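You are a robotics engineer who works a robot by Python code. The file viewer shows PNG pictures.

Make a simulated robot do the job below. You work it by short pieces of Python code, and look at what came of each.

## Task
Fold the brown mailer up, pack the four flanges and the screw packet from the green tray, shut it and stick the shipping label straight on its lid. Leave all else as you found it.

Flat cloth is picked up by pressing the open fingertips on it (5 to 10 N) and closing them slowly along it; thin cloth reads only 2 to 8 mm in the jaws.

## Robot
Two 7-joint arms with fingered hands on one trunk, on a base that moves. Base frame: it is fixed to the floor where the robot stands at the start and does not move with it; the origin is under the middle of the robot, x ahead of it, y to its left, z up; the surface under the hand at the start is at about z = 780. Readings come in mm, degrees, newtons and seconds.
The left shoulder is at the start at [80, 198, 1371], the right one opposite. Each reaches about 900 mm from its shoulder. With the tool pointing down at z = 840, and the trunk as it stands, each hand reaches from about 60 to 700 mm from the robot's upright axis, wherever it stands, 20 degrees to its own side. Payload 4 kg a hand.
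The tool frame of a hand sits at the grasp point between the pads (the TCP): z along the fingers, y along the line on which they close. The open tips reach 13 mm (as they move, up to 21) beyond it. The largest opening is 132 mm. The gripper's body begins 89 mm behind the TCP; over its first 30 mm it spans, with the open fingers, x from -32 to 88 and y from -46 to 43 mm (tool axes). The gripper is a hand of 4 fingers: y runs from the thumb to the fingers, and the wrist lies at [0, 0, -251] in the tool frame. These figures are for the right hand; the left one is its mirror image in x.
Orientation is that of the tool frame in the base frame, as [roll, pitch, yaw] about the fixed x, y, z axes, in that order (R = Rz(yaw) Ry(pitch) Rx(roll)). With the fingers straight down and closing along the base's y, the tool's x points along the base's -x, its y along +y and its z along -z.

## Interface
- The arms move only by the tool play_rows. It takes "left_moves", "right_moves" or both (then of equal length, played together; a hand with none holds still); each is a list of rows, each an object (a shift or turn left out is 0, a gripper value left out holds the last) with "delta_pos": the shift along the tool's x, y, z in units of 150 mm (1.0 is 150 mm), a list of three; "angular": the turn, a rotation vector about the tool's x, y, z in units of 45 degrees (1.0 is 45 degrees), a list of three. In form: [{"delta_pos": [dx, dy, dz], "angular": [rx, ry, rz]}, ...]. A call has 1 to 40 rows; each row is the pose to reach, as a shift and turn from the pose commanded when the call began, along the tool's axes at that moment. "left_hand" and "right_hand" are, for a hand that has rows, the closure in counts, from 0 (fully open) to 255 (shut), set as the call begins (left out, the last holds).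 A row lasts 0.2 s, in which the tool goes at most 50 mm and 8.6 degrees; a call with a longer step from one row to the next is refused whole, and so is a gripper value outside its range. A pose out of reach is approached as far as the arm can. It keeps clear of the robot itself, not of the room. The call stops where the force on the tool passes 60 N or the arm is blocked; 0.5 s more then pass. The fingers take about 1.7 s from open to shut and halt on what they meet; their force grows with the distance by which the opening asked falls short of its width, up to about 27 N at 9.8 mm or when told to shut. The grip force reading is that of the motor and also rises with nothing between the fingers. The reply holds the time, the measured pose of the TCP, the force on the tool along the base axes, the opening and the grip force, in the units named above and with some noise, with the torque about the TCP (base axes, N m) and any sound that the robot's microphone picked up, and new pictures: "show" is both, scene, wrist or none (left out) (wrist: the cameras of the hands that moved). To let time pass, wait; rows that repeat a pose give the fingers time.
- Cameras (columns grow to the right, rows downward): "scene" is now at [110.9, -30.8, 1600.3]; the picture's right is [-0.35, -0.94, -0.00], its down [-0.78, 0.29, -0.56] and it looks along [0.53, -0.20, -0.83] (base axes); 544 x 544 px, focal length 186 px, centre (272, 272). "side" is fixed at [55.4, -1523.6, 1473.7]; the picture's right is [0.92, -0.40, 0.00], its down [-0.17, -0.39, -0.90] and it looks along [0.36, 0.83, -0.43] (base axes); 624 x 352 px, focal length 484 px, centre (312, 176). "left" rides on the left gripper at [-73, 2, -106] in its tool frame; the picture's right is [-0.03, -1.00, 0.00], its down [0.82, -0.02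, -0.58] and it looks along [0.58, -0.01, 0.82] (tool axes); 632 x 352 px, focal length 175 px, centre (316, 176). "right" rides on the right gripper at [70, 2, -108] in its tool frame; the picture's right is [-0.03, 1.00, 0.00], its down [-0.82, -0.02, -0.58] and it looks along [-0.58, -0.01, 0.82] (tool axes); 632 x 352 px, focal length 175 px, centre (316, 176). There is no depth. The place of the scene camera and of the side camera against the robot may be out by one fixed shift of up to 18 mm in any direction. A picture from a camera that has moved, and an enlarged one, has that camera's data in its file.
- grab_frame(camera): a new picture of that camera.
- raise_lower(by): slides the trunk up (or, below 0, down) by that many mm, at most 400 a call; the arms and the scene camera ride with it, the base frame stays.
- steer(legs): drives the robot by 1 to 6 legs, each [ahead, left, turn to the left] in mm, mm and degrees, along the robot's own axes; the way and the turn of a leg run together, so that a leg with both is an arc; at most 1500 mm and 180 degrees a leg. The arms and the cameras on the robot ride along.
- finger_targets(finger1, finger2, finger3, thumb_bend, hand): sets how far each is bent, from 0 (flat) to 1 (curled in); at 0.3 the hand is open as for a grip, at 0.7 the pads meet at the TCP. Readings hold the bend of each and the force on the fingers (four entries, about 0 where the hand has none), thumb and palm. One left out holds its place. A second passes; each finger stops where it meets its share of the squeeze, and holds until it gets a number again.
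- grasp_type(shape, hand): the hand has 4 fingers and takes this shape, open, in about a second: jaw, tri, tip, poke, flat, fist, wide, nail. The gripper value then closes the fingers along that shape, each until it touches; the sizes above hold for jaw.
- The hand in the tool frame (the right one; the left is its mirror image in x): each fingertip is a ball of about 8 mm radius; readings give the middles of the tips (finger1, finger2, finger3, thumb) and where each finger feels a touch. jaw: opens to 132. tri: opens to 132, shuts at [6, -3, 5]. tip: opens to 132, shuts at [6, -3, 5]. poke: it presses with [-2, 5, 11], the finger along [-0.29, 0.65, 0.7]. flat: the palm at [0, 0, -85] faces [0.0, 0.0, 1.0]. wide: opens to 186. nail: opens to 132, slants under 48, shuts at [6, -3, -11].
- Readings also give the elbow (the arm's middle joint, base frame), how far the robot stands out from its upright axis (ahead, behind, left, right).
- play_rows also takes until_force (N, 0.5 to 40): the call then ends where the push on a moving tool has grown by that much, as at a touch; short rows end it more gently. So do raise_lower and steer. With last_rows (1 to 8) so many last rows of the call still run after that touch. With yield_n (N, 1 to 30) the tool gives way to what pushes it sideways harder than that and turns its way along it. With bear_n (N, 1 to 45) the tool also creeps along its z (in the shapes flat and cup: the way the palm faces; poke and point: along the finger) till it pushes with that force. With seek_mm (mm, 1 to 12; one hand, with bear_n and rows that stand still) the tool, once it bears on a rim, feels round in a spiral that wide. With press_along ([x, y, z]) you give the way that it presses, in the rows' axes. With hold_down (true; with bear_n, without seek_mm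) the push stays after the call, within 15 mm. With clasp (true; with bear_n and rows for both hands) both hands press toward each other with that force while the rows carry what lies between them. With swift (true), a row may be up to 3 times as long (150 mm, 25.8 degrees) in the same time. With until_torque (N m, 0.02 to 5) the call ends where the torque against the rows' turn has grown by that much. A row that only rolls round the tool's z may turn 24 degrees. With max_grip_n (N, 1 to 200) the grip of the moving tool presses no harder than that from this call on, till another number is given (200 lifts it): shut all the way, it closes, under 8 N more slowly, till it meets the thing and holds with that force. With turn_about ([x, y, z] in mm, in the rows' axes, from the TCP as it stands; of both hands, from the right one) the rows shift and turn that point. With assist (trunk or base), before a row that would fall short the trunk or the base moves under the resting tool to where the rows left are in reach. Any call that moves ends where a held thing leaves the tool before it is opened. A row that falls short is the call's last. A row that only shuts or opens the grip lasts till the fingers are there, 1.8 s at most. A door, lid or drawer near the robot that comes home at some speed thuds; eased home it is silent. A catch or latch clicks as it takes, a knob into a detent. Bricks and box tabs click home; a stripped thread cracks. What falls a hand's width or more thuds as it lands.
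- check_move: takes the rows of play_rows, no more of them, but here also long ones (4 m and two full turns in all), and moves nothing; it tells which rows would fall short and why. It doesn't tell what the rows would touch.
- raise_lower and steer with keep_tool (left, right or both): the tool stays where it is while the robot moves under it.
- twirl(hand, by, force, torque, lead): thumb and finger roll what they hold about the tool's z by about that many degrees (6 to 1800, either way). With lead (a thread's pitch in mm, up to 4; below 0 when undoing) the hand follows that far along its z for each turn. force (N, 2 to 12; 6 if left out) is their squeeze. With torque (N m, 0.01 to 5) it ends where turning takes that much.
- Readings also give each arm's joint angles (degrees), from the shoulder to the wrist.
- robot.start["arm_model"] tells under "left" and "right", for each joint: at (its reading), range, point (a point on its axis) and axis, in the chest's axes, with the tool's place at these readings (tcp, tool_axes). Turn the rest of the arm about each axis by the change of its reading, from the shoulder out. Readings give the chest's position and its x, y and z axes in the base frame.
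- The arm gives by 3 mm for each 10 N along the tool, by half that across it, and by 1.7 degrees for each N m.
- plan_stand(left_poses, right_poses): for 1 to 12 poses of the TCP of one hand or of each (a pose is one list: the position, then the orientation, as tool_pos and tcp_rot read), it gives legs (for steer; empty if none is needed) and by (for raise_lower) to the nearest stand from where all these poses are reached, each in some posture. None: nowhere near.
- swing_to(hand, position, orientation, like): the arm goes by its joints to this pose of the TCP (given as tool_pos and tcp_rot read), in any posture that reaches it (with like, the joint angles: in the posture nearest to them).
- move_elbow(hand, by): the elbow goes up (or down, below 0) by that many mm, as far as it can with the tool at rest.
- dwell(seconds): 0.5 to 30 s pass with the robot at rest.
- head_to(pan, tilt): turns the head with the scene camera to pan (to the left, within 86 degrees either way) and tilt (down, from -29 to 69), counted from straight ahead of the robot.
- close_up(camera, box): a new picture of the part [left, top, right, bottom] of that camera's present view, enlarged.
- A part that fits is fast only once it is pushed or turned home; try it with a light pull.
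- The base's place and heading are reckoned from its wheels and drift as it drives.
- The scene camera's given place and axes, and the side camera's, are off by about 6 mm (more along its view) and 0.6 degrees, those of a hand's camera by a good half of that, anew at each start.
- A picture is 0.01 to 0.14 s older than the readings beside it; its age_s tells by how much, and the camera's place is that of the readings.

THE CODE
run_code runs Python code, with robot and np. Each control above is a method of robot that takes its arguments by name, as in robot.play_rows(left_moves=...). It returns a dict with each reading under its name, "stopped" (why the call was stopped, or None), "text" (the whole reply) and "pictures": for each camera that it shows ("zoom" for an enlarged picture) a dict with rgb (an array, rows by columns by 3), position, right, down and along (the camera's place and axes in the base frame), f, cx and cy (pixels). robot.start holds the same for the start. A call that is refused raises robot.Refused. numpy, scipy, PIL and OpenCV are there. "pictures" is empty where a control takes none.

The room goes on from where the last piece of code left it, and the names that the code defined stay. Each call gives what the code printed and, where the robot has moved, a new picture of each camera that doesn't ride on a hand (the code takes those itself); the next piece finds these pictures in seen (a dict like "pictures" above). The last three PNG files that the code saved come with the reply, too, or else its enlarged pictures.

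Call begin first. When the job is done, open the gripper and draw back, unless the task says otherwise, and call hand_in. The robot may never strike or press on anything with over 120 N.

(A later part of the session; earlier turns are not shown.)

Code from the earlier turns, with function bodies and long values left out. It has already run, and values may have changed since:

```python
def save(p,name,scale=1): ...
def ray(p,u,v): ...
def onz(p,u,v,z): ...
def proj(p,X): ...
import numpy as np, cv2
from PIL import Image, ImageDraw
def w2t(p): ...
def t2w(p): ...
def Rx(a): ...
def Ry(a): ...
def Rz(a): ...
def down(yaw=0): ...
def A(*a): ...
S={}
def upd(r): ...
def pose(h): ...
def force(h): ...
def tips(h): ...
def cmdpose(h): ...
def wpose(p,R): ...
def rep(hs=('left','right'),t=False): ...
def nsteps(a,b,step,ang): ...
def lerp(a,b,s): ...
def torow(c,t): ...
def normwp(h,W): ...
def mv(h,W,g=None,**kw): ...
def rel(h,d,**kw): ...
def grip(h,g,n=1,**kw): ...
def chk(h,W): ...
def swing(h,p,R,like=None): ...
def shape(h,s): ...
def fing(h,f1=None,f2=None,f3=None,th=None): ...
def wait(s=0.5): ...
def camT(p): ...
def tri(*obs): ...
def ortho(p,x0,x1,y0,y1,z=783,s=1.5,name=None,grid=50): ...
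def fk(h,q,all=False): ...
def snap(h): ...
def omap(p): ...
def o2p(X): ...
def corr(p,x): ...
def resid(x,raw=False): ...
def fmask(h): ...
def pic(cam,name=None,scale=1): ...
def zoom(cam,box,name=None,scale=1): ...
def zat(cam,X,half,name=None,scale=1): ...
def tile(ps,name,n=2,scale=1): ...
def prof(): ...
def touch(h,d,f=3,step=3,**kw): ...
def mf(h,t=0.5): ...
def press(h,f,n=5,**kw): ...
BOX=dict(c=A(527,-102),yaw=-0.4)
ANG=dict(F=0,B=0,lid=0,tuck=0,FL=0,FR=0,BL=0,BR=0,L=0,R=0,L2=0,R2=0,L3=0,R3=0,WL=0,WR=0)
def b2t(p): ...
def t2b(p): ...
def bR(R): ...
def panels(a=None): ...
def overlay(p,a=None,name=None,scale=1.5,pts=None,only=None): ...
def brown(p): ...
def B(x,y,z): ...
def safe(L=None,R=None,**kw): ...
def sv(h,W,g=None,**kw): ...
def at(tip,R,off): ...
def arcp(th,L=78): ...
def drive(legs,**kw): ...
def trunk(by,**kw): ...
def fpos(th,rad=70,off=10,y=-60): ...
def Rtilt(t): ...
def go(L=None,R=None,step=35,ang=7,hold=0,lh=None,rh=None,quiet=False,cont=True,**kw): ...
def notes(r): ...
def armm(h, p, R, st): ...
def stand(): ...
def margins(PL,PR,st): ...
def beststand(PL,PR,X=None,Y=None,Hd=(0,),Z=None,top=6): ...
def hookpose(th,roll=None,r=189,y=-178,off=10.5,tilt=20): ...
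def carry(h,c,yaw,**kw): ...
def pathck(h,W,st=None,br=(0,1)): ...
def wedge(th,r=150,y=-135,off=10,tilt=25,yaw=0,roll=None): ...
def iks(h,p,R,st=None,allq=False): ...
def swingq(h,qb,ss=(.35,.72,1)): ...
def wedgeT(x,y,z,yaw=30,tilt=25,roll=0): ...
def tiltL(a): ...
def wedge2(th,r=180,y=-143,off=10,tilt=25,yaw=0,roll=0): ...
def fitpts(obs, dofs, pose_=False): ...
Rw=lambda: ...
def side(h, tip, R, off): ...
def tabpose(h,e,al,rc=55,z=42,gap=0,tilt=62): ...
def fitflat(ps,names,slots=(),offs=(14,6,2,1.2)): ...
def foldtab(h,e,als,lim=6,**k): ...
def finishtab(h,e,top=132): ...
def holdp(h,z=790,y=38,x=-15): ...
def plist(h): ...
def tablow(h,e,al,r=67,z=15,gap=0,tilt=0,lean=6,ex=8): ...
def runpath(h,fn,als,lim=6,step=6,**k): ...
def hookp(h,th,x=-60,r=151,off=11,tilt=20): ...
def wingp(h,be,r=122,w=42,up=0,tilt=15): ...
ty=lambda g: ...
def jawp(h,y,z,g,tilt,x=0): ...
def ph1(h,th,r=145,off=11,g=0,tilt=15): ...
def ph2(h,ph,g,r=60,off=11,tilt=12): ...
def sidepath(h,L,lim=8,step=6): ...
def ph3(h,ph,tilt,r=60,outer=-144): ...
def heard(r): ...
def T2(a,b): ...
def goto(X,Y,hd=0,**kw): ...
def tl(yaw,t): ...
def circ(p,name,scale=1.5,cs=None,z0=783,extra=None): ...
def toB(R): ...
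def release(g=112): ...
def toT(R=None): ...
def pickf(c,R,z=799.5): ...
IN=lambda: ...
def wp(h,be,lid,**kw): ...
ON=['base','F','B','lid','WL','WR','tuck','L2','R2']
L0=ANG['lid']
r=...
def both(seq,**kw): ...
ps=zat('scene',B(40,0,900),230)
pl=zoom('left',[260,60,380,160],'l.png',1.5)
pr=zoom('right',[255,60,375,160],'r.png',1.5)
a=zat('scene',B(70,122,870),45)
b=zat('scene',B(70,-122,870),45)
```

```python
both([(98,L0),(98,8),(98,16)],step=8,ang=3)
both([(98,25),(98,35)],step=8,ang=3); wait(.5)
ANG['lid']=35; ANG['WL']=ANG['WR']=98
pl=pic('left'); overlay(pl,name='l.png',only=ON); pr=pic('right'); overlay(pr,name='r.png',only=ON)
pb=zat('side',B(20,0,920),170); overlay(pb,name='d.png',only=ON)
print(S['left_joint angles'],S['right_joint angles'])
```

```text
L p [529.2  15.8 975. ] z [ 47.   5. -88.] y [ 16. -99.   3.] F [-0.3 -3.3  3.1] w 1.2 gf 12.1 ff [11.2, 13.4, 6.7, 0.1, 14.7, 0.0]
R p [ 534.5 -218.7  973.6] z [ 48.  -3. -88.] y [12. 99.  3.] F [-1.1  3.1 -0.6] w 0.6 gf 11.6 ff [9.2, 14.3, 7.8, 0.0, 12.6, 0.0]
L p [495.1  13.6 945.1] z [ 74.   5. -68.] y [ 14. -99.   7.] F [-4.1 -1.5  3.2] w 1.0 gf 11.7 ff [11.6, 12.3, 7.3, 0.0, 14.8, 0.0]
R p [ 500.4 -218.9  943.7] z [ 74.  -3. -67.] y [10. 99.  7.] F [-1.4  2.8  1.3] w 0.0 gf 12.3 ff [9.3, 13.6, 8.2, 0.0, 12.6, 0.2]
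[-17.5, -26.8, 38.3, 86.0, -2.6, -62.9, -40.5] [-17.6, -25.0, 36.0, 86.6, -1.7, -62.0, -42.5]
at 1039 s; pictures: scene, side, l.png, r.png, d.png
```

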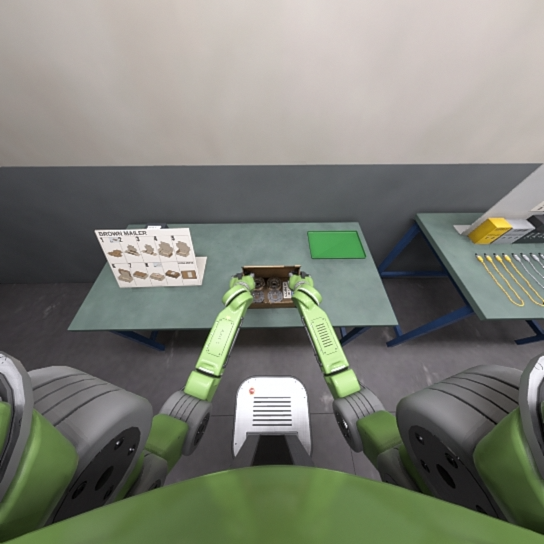

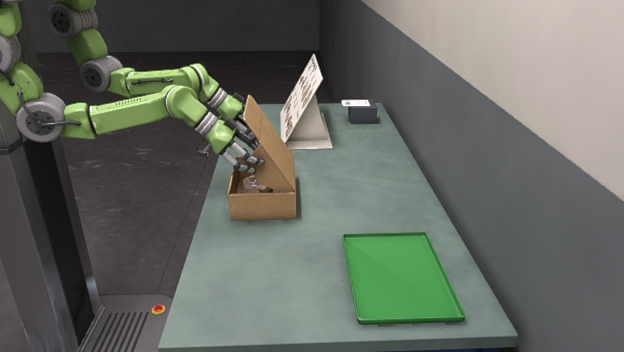

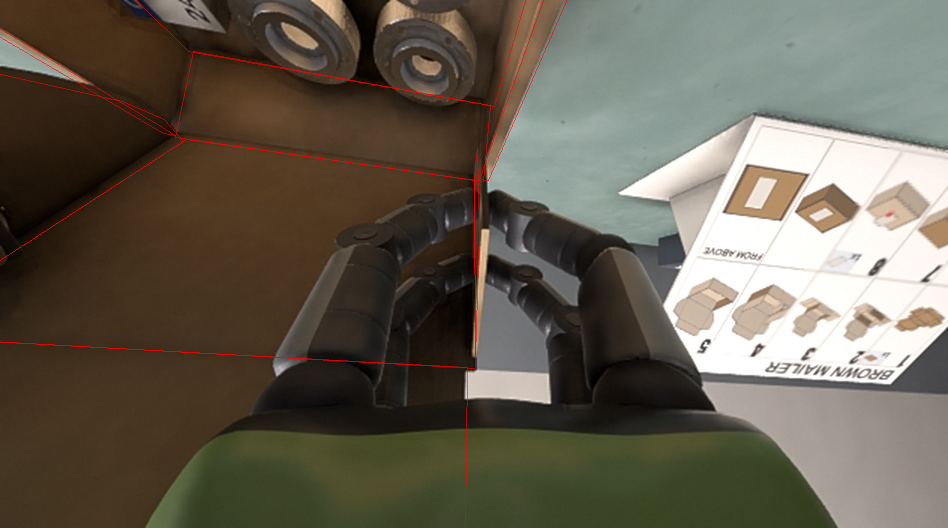

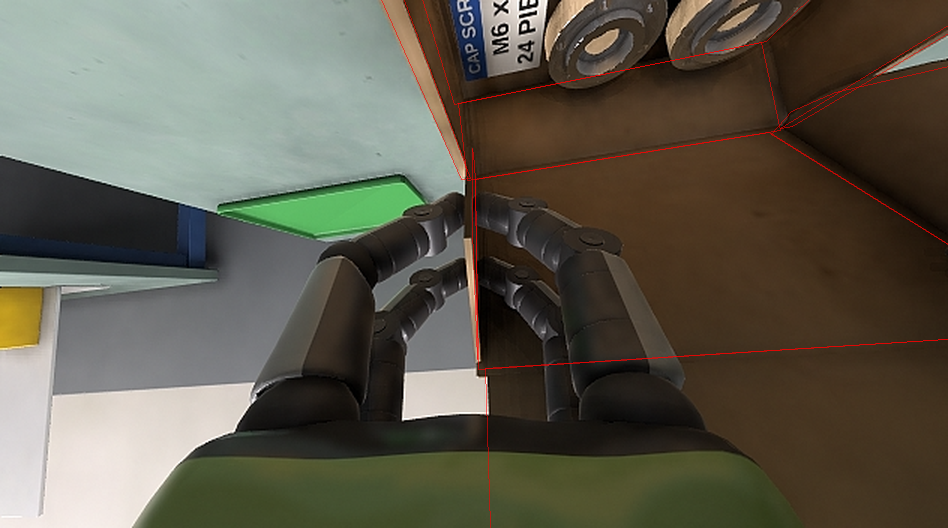

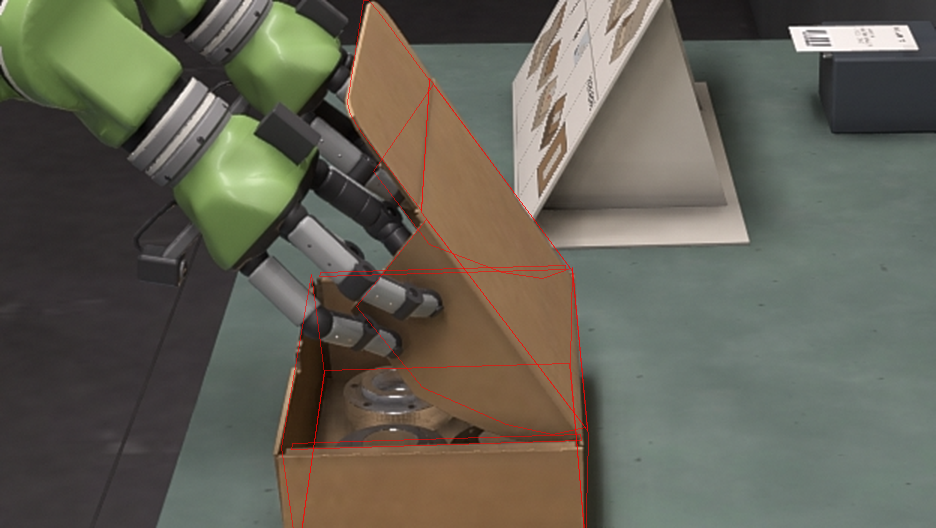

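```python
both([(98,41),(98,47)],step=6,ang=2.5)
both([(97,52),(96,57)],step=6,ang=2.5); wait(.5)
ANG['lid']=57; ANG['WL']=ANG['WR']=96
pl=pic('left'); overlay(pl,name='l.png',only=ON); pr=pic('right'); overlay(pr,name='r.png',only=ON)
pb=zat('side',B(0,0,900),170); overlay(pb,name='d.png',only=ON)
print(S['left_joint angles'],S['right_joint angles'])
```

```text
L p [480.4  13.7 921.7] z [ 86.   5. -51.] y [ 12. -99.  10.] F [-2.2 -3.4  2.3] w 1.0 gf 12.0 ff [10.7, 13.5, 6.2, 0.0, 14.7, 0.1]
R p [ 487.2 -221.5  920.8] z [ 87.  -2. -50.] y [ 8. 99. 10.] F [-1.4  3.8  1.5] w 0.0 gf 12.5 ff [8.9, 15.1, 7.7, 0.1, 12.6, 0.0]
L p [471.2  14.3 897.4] z [ 94.   5. -34.] y [  9. -99.   8.] F [-1.5 -1.4  3.1] w 1.1 gf 11.7 ff [11.2, 11.9, 7.7, 0.1, 14.2, 0.1]
R p [ 478.  -222.1  897.2] z [ 94.  -1. -34.] y [  4. 100.   8.] F [-1.5  0.9  0.8] w 0.7 gf 12.0 ff [9.0, 13.9, 9.7, 0.0, 12.0, 0.1]
[-22.9, -22.3, 12.5, 85.9, -65.1, -29.5, 2.7] [-21.6, -20.5, 10.0, 86.8, -64.6, -25.8, -0.7]
at 1043 s; pictures: scene, side, l.png, r.png, d.png
```

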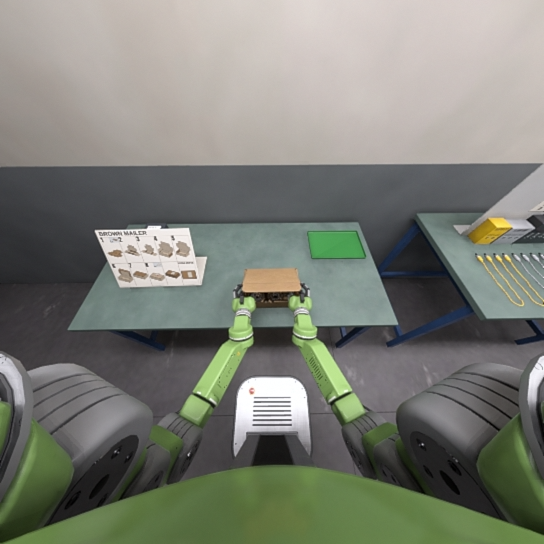

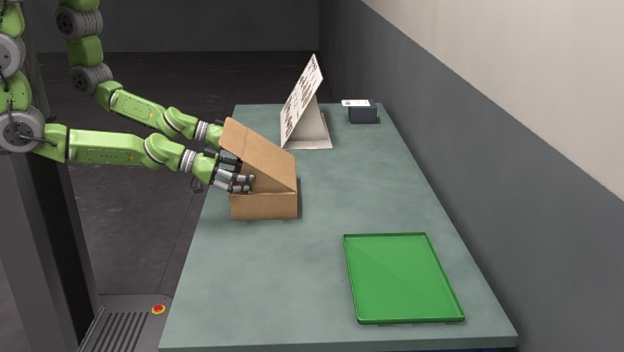

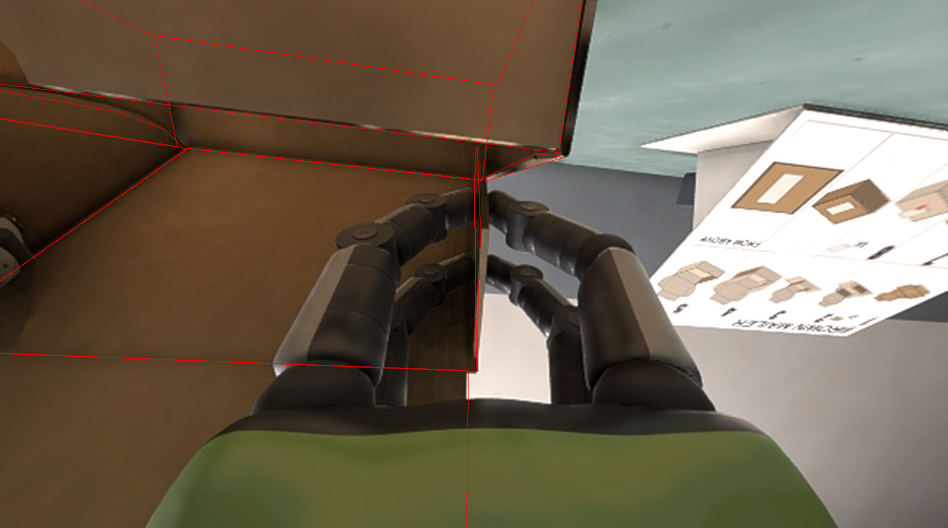

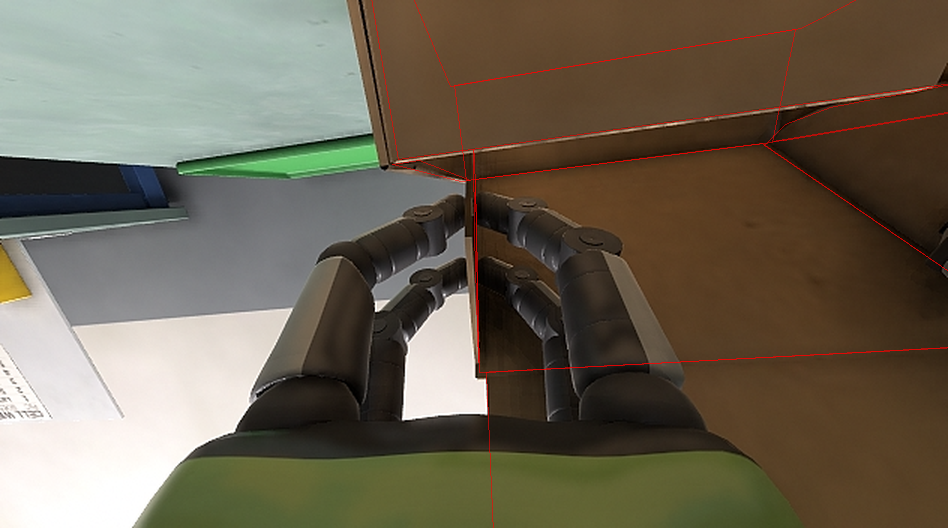

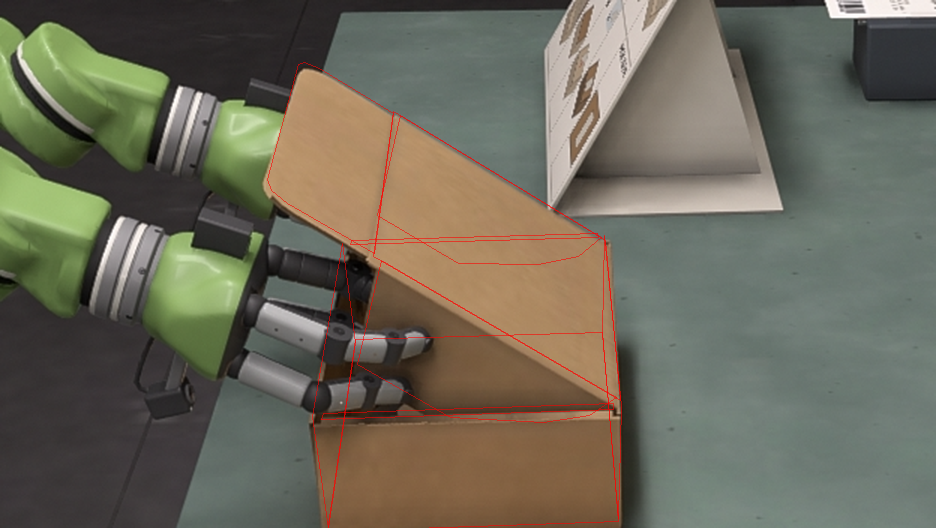

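```python
grip('right',195,4,max_grip_n=200); rep('left')
p,R=wp('right',96,57,up=85)
sv('right',[(p+A(0,0,4),R)],step=10); rep('left')
Rg=bR(tl(0,15))
sv('right',[(p+A(10,-110,20),R),(B(-50,-250,1000),bR(tl(0,40))),(B(-10,-230,1020),Rg)],step=25)
grip('right',235,2)
sv('right',[(B(-10,-70,1010),Rg)],step=25); rep('left')
pb=zat('side',B(0,0,930),200); overlay(pb,name='d.png',only=ON)
print(S['left_joint angles'],S['right_joint angles'])
```

```text
R p [ 482.4 -221.3  896. ] z [ 94.  -1. -34.] y [  4. 100.   9.] F [ 0.3 -0.1 -0.4] w 30.9 gf 0.1 ff [0.0, 0.0, 0.0, 0.0, 0.1, 0.1]
L p [471.4  14.2 897.3] z [ 94.   5. -34.] y [  9. -99.   8.] F [-3.3 -0.8  2.7] w 1.1 gf 11.7 ff [11.3, 11.9, 7.8, 0.1, 14.1, 0.0]
R p [ 397.7 -222.4  929.1] z [ 94.  -1. -34.] y [  4. 100.   9.] F [ 0.3 -0.8  1. ] w 30.9 gf 0.2 ff [0.0, 0.0, 0.0, 0.0, 0.0, 0.1]
L p [471.4  14.1 897.2] z [ 94.   5. -34.] y [  9. -99.   8.] F [-2.5 -1.4  2. ] w 1.1 gf 12.2 ff [11.3, 11.7, 8.1, 0.1, 13.9, 0.0]
Traceback (most recent call last):
  File "code131", line 5, in <module>
    sv('right',[(p+A(10,-110,20),R),(B(-50,-250,1000),bR(tl(0,40))),(B(-10,-230,1020),Rg)],step=25)
    ~~^^^^^^^^^^^^^^^^^^^^^^^^^^^^^^^^^^^^^^^^^^^^^^^^^^^^^^^^^^^^^^^^^^^^^^^^^^^^^^^^^^^^^^^^^^^^^
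  File "code21", line 13, in sv
    def sv(h,W,g=None,**kw): return safe(L=W,lh=g,**kw) if h=='left' else safe(R=W,rh=g,**kw)
                                                                          ~~~~^^^^^^^^^^^^^^^
  File "code21", line 9, in safe
    if not t.startswith('every row is in reach'): raise RuntimeError('check: '+t)
                                                  ^^^^^^^^^^^^^^^^^^^^^^^^^^^^^^^
RuntimeError: check: right hand would fall short: row 1, 2, 3 (row 1: joint 2 at its end (1 is at the shoulder); short by 19.0 mm and 0.0 degrees; another posture of the arm reaches the last pose; with assist the robot looks for a place from which the rows are in reach)
right fingertips at the last pose, as now bent (base frame): [[351.0, -461.0, 1009.0], [384.0, -473.0, 1019.0], [369.0, -516.0, 1019.0], [336.0, -505.0, 1009.0]]
at 1048 s; pictures: scene, side
```

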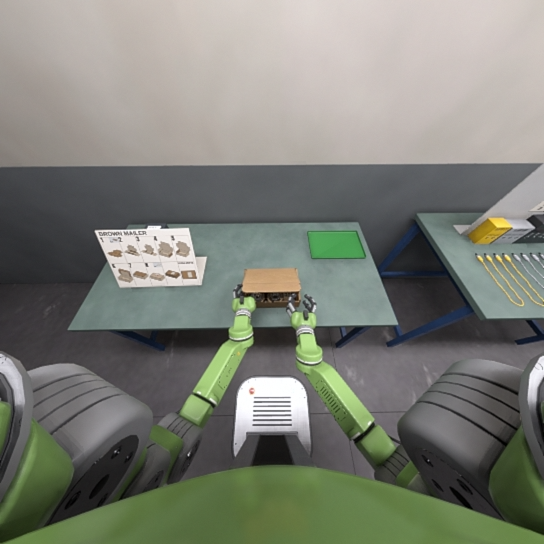

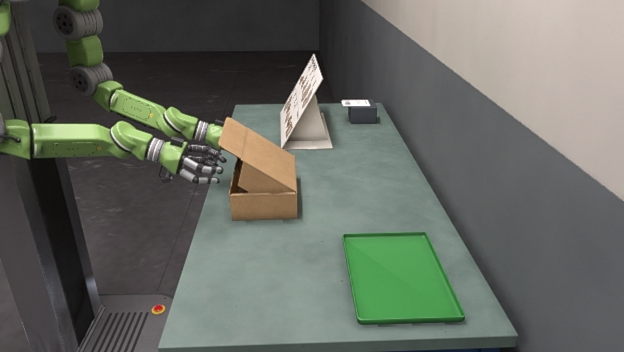

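```python
print(S['right_joint angles'],stand())
p,R=cmdpose('right'); w=p-251*R[:,2]; print(w)
def wr(w,R): return (w+251*R[:,2],R)
R1=Rz(-28)@R
W=[wr(w+A(10,0,0),R1),wr(w+A(60,-50,30),R1),wr(w+A(150,-90,130),Rz(-20)@tl(0,50)),(B(-10,-230,1020),Rg)]
pathck('right',W,br=(1,))
sv('right',W,step=25,g=235)
sv('right',[(B(-10,-70,1010),Rg)],step=25); rep('left')
pb=zat('side',B(0,0,930),200); overlay(pb,name='d.png',only=ON)
print(S['left_joint angles'],S['right_joint angles'])
```

```text
[-31.9, -35.2, 12.0, 101.5, -61.4, -37.6, 5.3] [ -56.4 -108.6    0.3 1418.3]
[ 162.8 -219.5 1016.6]
[ 380. -332.  930.]   17 [-29 -48  41  82 -59 -65  29]
[ 430. -382.  960.]   14 [-10 -43  37  88 -56 -45   5]
[ 494. -375.  985.]   12 [  1 -27  35  96   1 -67 -50]
[ 508. -333. 1020.]   23 [   4  -13   69   54   41 -117  -56]
R p [ 506.8 -332.5 1019.9] z [ 26.   0. -97.] y [ -2. 100.  -0.] F [0.3 0.3 0.2] w 12.0 gf 0.2 ff [0.0, 0.0, 0.1, 0.0, 0.0, 0.1]
R p [ 503.6 -173.6 1008.9] z [ 26.  -0. -97.] y [ -2. 100.  -1.] F [0.5 0.5 0.1] w 12.0 gf 0.1 ff [0.0, 0.1, 0.0, 0.1, 0.1, 0.0]
L p [472.9  15.2 895.8] z [ 94.   5. -34.] y [  9. -99.   8.] F [-1.8 -2.5  2.2] w 1.3 gf 11.7 ff [11.1, 12.3, 7.1, 0.1, 14.1, 0.1]
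[-22.8, -22.7, 12.9, 86.3, -64.4, -29.6, 2.0] [-17.7, -4.0, 53.0, 64.1, 37.6, -122.5, -32.0]
at 1055 s; pictures: scene, side, d.png
```

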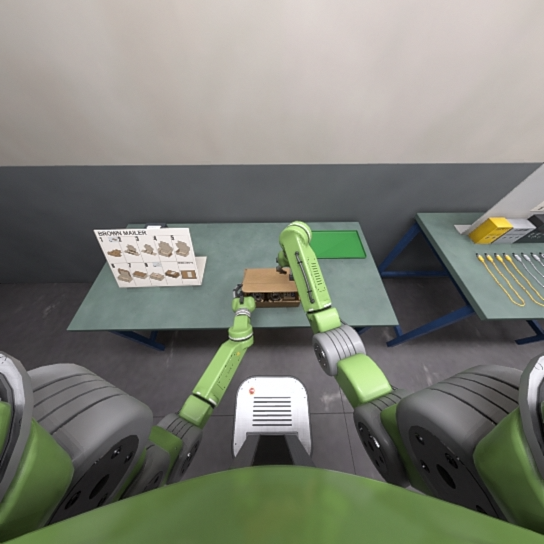

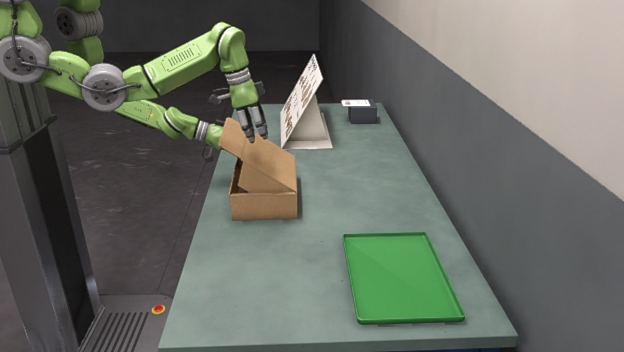

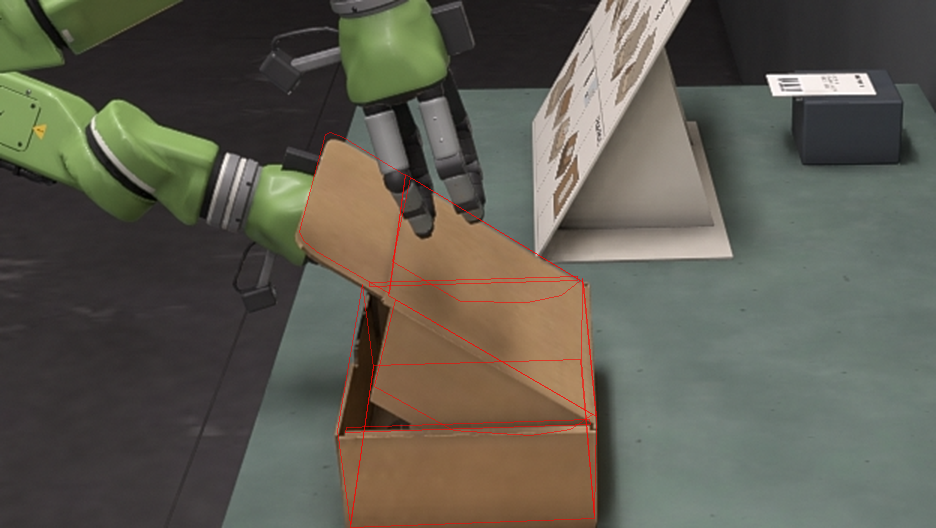

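```python
sv('right',[(B(-10,-70,985),Rg)],step=10)
grip('left',195,5,max_grip_n=200); rep('right')
pb=zat('side',B(0,0,930),200); overlay(pb,name='d.png',only=ON)
pl=pic('left'); overlay(pl,name='l.png',only=ON)
```

```text
R p [ 503.7 -172.   983.1] z [ 26.   0. -97.] y [ -2. 100.  -1.] F [0.6 0.3 0. ] w 12.0 gf 0.1 ff [0.0, 0.0, 0.0, 0.0, 0.0, 0.0]
L p [475.2  15.8 895.8] z [ 94.   5. -34.] y [  9. -99.   8.] F [-0.2 -0.4  0.5] w 31.1 gf 0.1 ff [0.0, 0.0, 0.1, 0.1, 0.0, 0.0]
R p [ 503.9 -172.1  983.9] z [ 26.  -0. -97.] y [ -2. 100.  -1.] F [-0.   0.1  0.7] w 11.1 gf 0.1 ff [1.2, 0.0, 0.0, 0.0, 0.1, 0.0]
at 1059 s; pictures: scene, side, d.png, l.png
```

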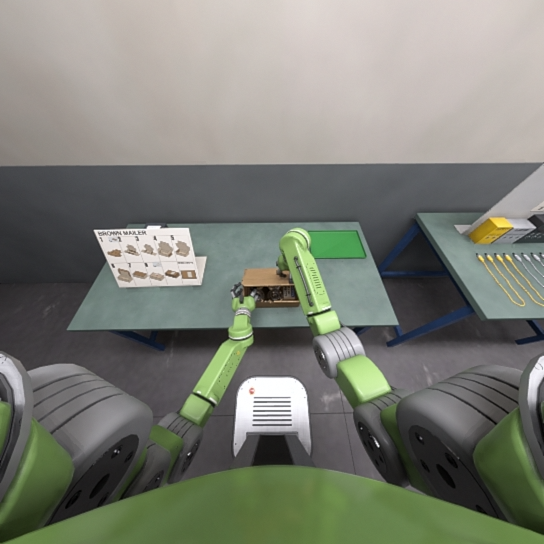

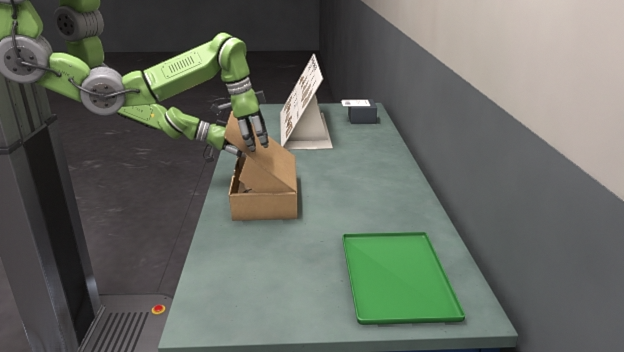

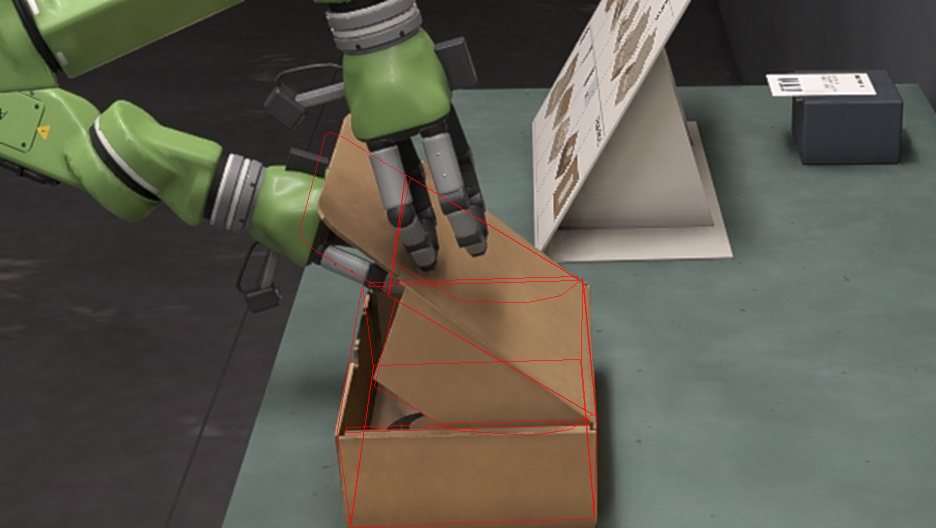

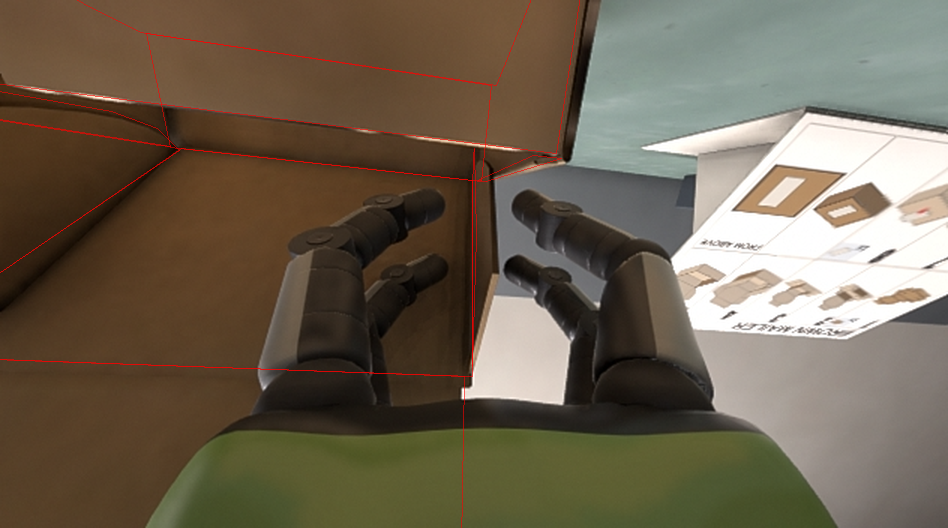

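```python
def uu(a): a=np.radians(a); return A(-np.cos(a),0,np.sin(a))
HX=90.5
def tuckp(al,th,ah,y=45,d=58,back=0,yaw=90):
    P=A(HX,y,860.5)+174*uu(al)+d*uu(al-th)+back*uu(ah)
    return at(b2t(P),bR(Ry(-(90-ah))@down(yaw)),(0,0,4))
for yaw in (90,-90):
  for st in ([-56,-108,0,1418],[-130,-108,0,1330],[-130,-108,0,1280]):
    print(yaw,st)
    pathck('left',[tuckp(45,0,35,back=50,yaw=yaw),tuckp(45,0,35,yaw=yaw),tuckp(45,40,5,yaw=yaw),tuckp(45,70,-10,yaw=yaw),tuckp(45,95,-22,yaw=yaw),tuckp(45,55,-5,back=60,yaw=yaw)],st=A(*st))
for st in ([-130,-108,0,1330],[-130,-108,0,1280]): pathck('right',[cmdpose('right'),(B(-40,-70,875),bR(tl(0,10)))],st=A(*st))
```

```text
90 [-56, -108, 0, 1418]
[ 394.  -60. 1056.]   22 [-43 -43  45 108 119  82  21] |   22 [ -43  -43   45  108  -14  -82 -112]
[ 435.  -59. 1027.]   20 [-37 -45  57  90 125  69  25] |   20 [ -37  -45   57   90  -17  -69 -117]
[418. -59. 989.]   22 [-47 -43  46  71  67  57  92] |   22 [-47 -43  46  71 -83 -57 -58]
[423. -59. 958.]   17 [-45 -28  35  51  35  72 115] |   17 [ -45  -28   35   51 -105  -72  -25]
[439. -59. 938.]   10 [-40  -5  25  17   8  99 125] |   10 [ -40   -5   25   17 -112  -99    6]
[359. -61. 968.]   23 [-61 -43  46  56  47  82 101] |   23 [-61 -43  46  56 -86 -82 -32]
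90 [-130, -108, 0, 1330]
[ 394.  -60. 1056.]   14 [-33 -45  77  86 127  84   7] |   14 [ -33  -45   77   86   -5  -84 -124]
[ 435.  -59. 1027.]   14 [-29 -13  33 106 128  91  -3] |   14 [ -29  -13   33  106    2  -91 -129]
[418. -59. 989.]   18 [-35 -33  39  88  92  44  65] |   18 [-35 -33  39  88 -65 -44 -92]
[423. -59. 958.]   15 [-34 -28  39  65  45  50 111] |   15 [ -34  -28   39   65 -109  -50  -43]
[439. -59. 938.]   14 [-31 -18  52  20  11  77 130] |   14 [ -31  -18   52   20 -125  -77   -6]
[359. -61. 968.]   23 [-44 -40  41  79  59  56  93] |   23 [-44 -40  41  79 -91 -56 -57]
90 [-130, -108, 0, 1280]
[ 394.  -60. 1056.]   14 [-33  -8  31 121 115 115 -19] |   14 [ -33   -8   31  121   11 -115 -123]
[ 435.  -59. 1027.]   16 [-29  -7  32 111 124 103 -12] |   16 [ -29   -7   32  111    8 -103 -127]
[418. -59. 989.]   18 [-35 -47  64  79  95  44  62] |   18 [-35 -47  64  79 -62 -44 -95]
[423. -59. 958.]   17 [-34 -30  37  79  57  44  98] |   17 [ -34  -30   37   79 -100  -44  -59]
[439. -59. 938.]   13 [-31 -29  69  20  15  71 128] |   13 [ -31  -29   69   20 -126  -71  -12]
[359. -61. 968.]   21 [-44 -45  45  88  67  54  83] |   21 [-44 -45  45  88 -85 -54 -68]
-90 [-56, -108, 0, 1418]
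[ 394.  -60. 1056.]   14 [ -43  -47   52  104  119   80 -157] |   22 [-43 -43  45 108 -14 -82  68]
[ 435.  -59. 1027.]   17 [ -37  -49   63   86  125   68 -153] |   20 [-37 -45  57  90 -17 -69  63]
[418. -59. 989.]   22 [-47 -43  46  71  67  57 -88] |   22 [-47 -43  46  71 -83 -57 122]
[423. -59. 958.]   17 [-45 -28  35  51  35  72 -65] |   16 [ -45  -28   35   51 -105  -72  155]
[439. -59. 938.]   10 [-40  -5  25  17   8  99 -55] |    2 [ -40   -3   30    7 -110 -103 -170]
[359. -61. 968.]   23 [-61 -43  46  56  47  82 -79] |   23 [-61 -43  46  56 -86 -82 148]
-90 [-130, -108, 0, 1330]
[ 394.  -60. 1056.]    4 [ -33  -55   91   77  128   77 -167] |   14 [-33 -45  77  86  -5 -84  56]
[ 435.  -59. 1027.]    5 [ -29  -45   87   66  132   71 -166] |   14 [-29 -13  33 106   2 -91  51]
[418. -59. 989.]   18 [ -35  -33   39   88   92   44 -115] |   18 [-35 -33  39  88 -65 -44  88]
[423. -59. 958.]   15 [-34 -28  39  65  45  50 -69] |   15 [ -34  -28   39   65 -109  -50  137]
[439. -59. 938.]   14 [-31 -18  52  20  11  77 -50] |    8 [ -31  -11   24   51 -126  -67  164]
[359. -61. 968.]   23 [-44 -40  41  79  59  56 -87] |   23 [-44 -40  41  79 -91 -56 123]
-90 [-130, -108, 0, 1280]
[ 394.  -60. 1056.]   10 [-33  -8  31 121 115 115 161] |   14 [ -33   -8   31  121   11 -115   57]
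[ 435.  -59. 1027.]    5 [-29  -1  22 117 122 106 166] |   16 [ -29   -7   32  111    8 -103   53]
[418. -59. 989.]   18 [ -35  -47   64   79   95   44 -118] |   18 [-35 -47  64  79 -62 -44  85]
[423. -59. 958.]   17 [-34 -30  37  79  57  44 -82] |   17 [ -34  -30   37   79 -100  -44  121]
[439. -59. 938.]   13 [-31 -29  69  20  15  71 -52] |   13 [ -31  -18   29   63 -124  -58  153]
[359. -61. 968.]   21 [-44 -45  45  88  67  54 -97] |   21 [-44 -45  45  88 -85 -54 112]
[ 504. -173.  985.]   24 [-15  12  66  30 139 114  65] |   24 [ -15   12   66   30   34 -114  -39]
[ 474. -173.  875.]   22 [-15  13  40  49 141 113  67] |   29 [ -15    8   57   31   30 -104  -43]
[ 504. -173.  985.]   21 [-15  14  73  25 135 120  62] |   21 [ -15   14   73   25   38 -120  -36]
[ 474. -173.  875.]   24 [-15   9  59  37 139 116  65] |   25 [ -15    8   63   31   35 -113  -39]
at 1059 s; pictures: none, as the robot has not moved
```

```python
pr0=pose('right')[0]
drive([[-75,0,0]],keep_tool='right'); rep()
p,R=cmdpose('left')
Rt=tuckp(42,0,35)[1]
sv('left',[(p+A(-15,0,25),R),(A(365,0,990),lerp((p,R),(p,Rt),.5)[1]),(A(365,-45,1060),Rt)],g=165,step=20)
trunk(1335-stand()[3],keep_tool='both'); rep()
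pb=zat('side',B(-30,0,960),200); overlay(pb,{'lid':50},name='d.png',only=ON)
pl=pic('left'); overlay(pl,{'lid':50},name='l.png',only=ON)
print(pose('right')[0]-pr0,S['left_joint angles'],S['right_joint angles'])
```

```text
robot [-131.  -106.9] -20.5
L p [399.7  15.1 895.9] z [ 94.   5. -34.] y [  9. -99.   8.] F [ 0.6 -0.7  0.5] w 31.1 gf 0.0 ff [0.1, 0.0, 0.0, 0.1, 0.1, 0.1]
R p [ 504.1 -171.5  983.7] z [ 26.   0. -97.] y [ -2. 100.  -1.] F [0.8 0.1 0.2] w 11.9 gf 0.0 ff [0.0, 0.0, 0.0, 0.1, 0.0, 0.0]
L p [ 366.6  -46.3 1060.3] z [ 82.   2. -57.] y [-57.  -1. -82.] F [-0.5  0.  -0.6] w 46.5 gf 0.1 ff [0.0, 0.0, 0.1, 0.1, 0.1, 0.0]
chest [-127.8 -107.4 1349.3]
L p [ 366.8  -45.7 1060.1] z [ 82.   2. -57.] y [-57.  -1. -82.] F [-0.5 -0.1  0.3] w 46.5 gf 0.1 ff [0.0, 0.0, 0.0, 0.1, 0.1, 0.0]
R p [ 504.7 -172.1  983.9] z [ 26.   0. -97.] y [ -2. 100.  -1.] F [-0.1  0.5 -0.1] w 11.9 gf 0.0 ff [0.0, 0.0, 0.1, 0.1, 0.0, 0.1]
[ 0.9 -0.   0. ] [-34.2, -43.4, 61.9, 102.2, -4.2, -87.6, -123.0] [-15.0, 16.4, 44.3, 53.0, 38.7, -123.0, -34.3]
at 1068 s; pictures: scene, side, d.png, l.png
```

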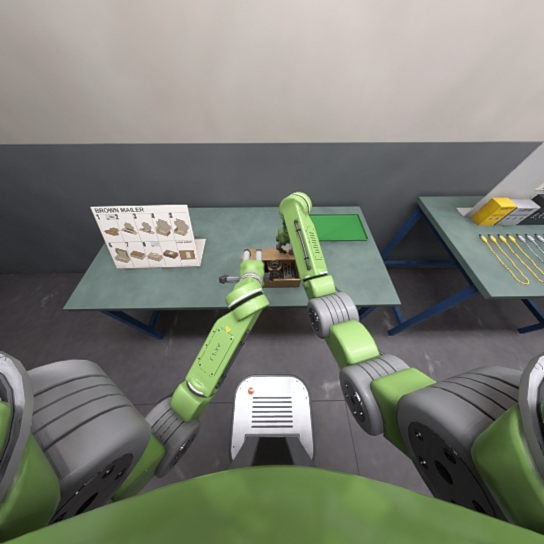

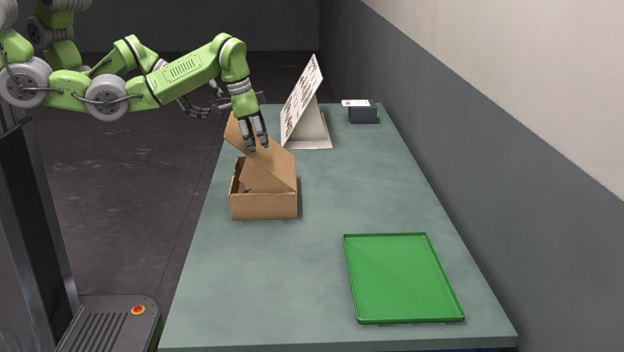

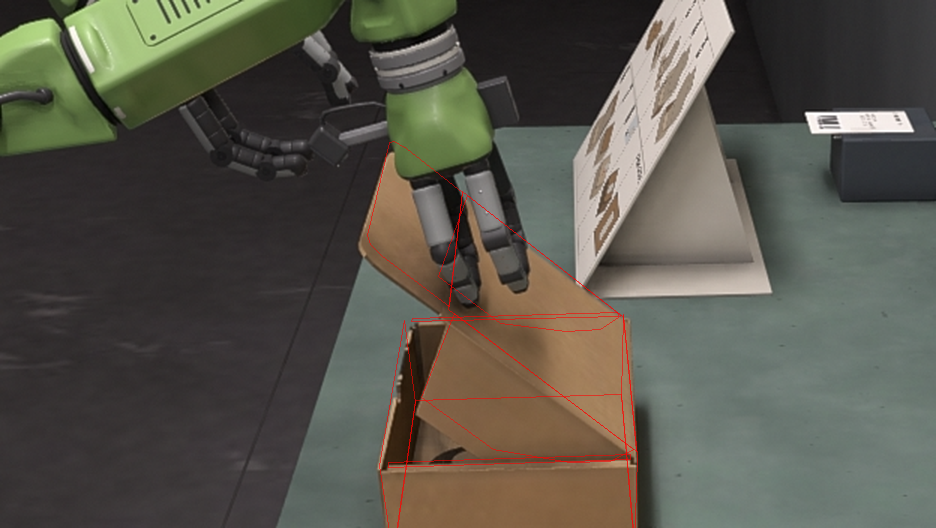

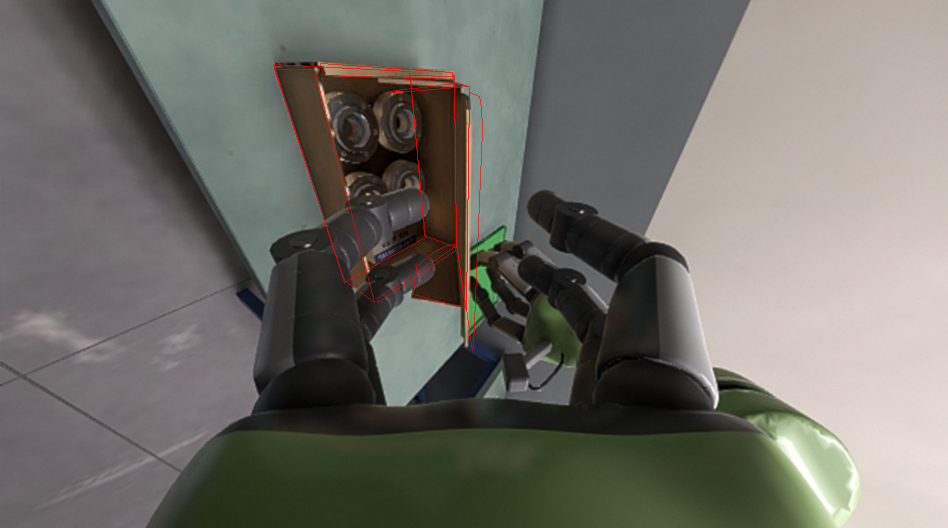

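```python
pl=zoom('left',[170,30,530,230]); 
ANG.update(B=89.5,lid=51,WL=88,WR=88)
ims=[overlay(pl,{'lid':l},scale=1.5,only=['lid','tuck','B','F']) for l in (51,)]
ims[0].save('l.png')
pb=zat('side',B(-60,-100,960),90); overlay(pb,name='d.png',only=ON)
```

```text
at 1068 s; pictures: l.png, d.png
```

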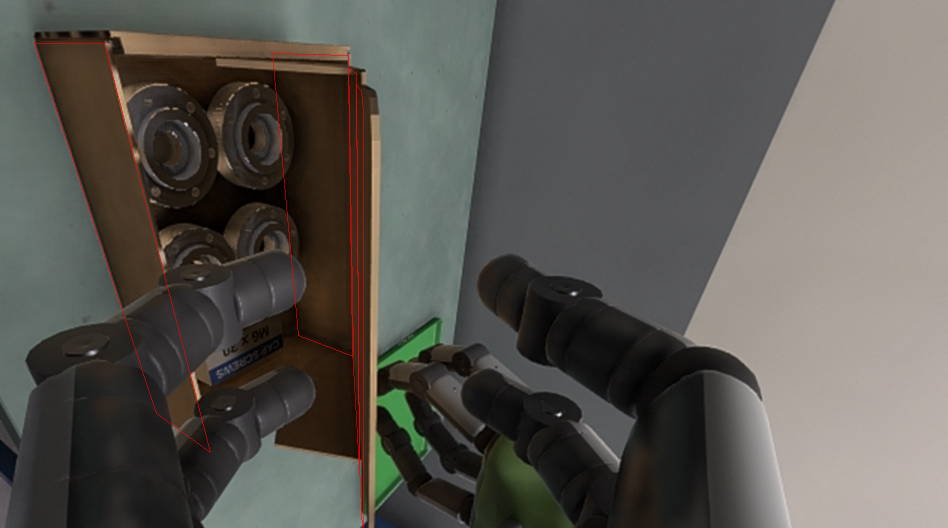

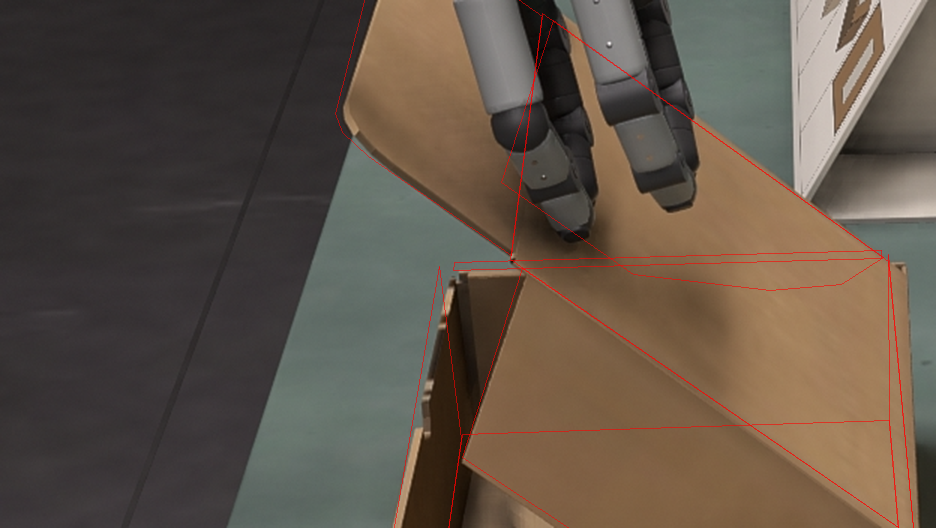

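```python
al=40.4
sv('left',[tuckp(al,0,38,back=45)],step=15)
r=sv('left',[tuckp(al,0,38)],step=5,until_force=3)
assert not r['stopped']
grip('left',255,4,max_grip_n=18)
sv('right',[(B(-10,-70,1000),Rg)],step=10)
pl=pic('left'); overlay(pl,{'lid':50.1},name='l.png',only=ON)
sv('left',[tuckp(al,10,28,d=57.5),tuckp(al+.5,20,19,d=57),tuckp(al+1,30,12,d=57),tuckp(al+2,45,3,d=57)],step=4,ang=3); wait(.5)
pb=zat('side',B(-60,-100,960),130); overlay(pb,{'lid':48.1,'tuck':45},name='d.png',only=ON)
```

```text
L p [ 387.3  -61.2 1041.1] z [ 79.   1. -62.] y [-62.  -1. -79.] F [ 0.   0.2 -0.6] w 46.5 gf 0.1 ff [0.0, 0.0, 0.0, 0.0, 0.1, 0.0]
L p [ 422.   -58.9 1012.9] z [ 79.   1. -62.] y [-62.  -1. -79.] F [-0.7  0.3 -0.3] w 46.5 gf 0.2 ff [0.0, 0.1, 0.0, 0.0, 0.0, 0.1]
L p [ 422.4  -58.9 1012.7] z [ 79.   1. -62.] y [-62.  -1. -79.] F [ 1.3 -0.5 -0.9] w 2.2 gf 18.1 ff [14.8, 15.1, 15.7, 0.1, 14.3, 0.0]
R p [ 503.3 -174.1 1000.8] z [ 26.   1. -97.] y [ -2. 100.   0.] F [-0.3 -0.6  0.1] w 11.9 gf 0.0 ff [0.0, 0.0, 0.0, 0.0, 0.0, 0.0]
L p [410.7 -59.6 975.5] z [100.   2.  -6.] y [  -6.   -0. -100.] F [-1.6  0.5  2.2] w 2.3 gf 18.0 ff [16.2, 17.5, 17.0, 0.0, 17.8, 0.1]
at 1079 s; pictures: scene, side, l.png, d.png
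```

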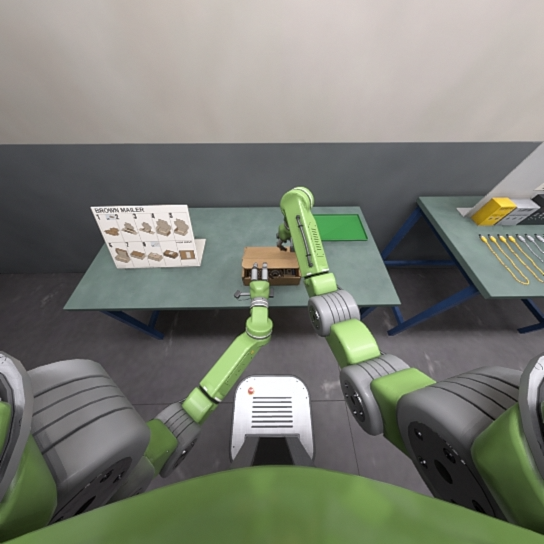

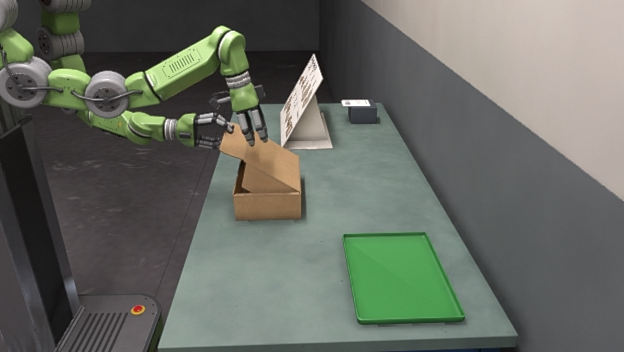

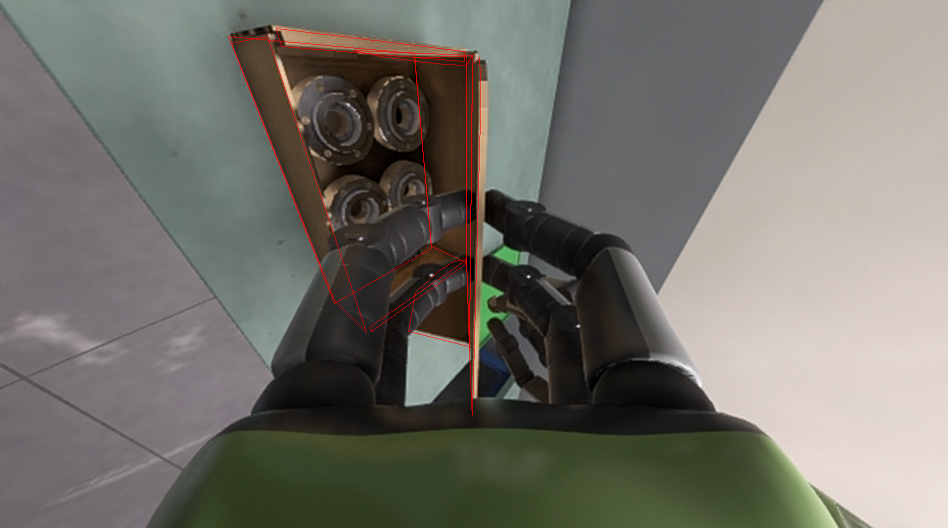

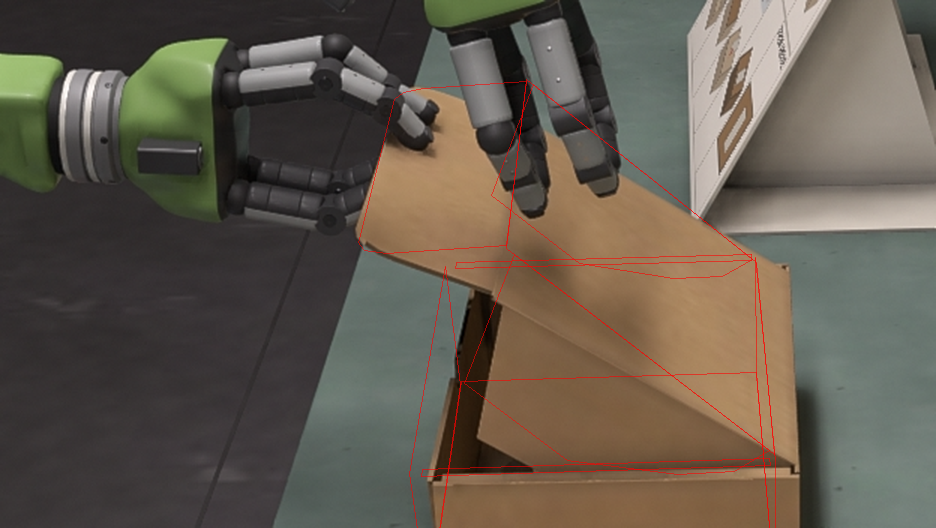

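```python
c0=BOX['c'].copy()
BOX['c']=c0+A(13,0); ANG.update(lid=58,tuck=10)
pl=pic('left'); overlay(pl,name='l.png',only=ON,scale=2)
pr=pic('right'); overlay(pr,name='r.png',only=ON,scale=2)
ps=zat('scene',B(0,0,900),200); overlay(ps,name='ov.png',scale=1.5,only=ON)
print(tips('left'))
```

```text
[[412.2 -41.9 970.1]
 [414.5 -77.3 969.1]
 [416.3 -77.5 982.6]
 [414.7 -41.5 983.7]]
at 1079 s; pictures: l.png, r.png, ov.png
```

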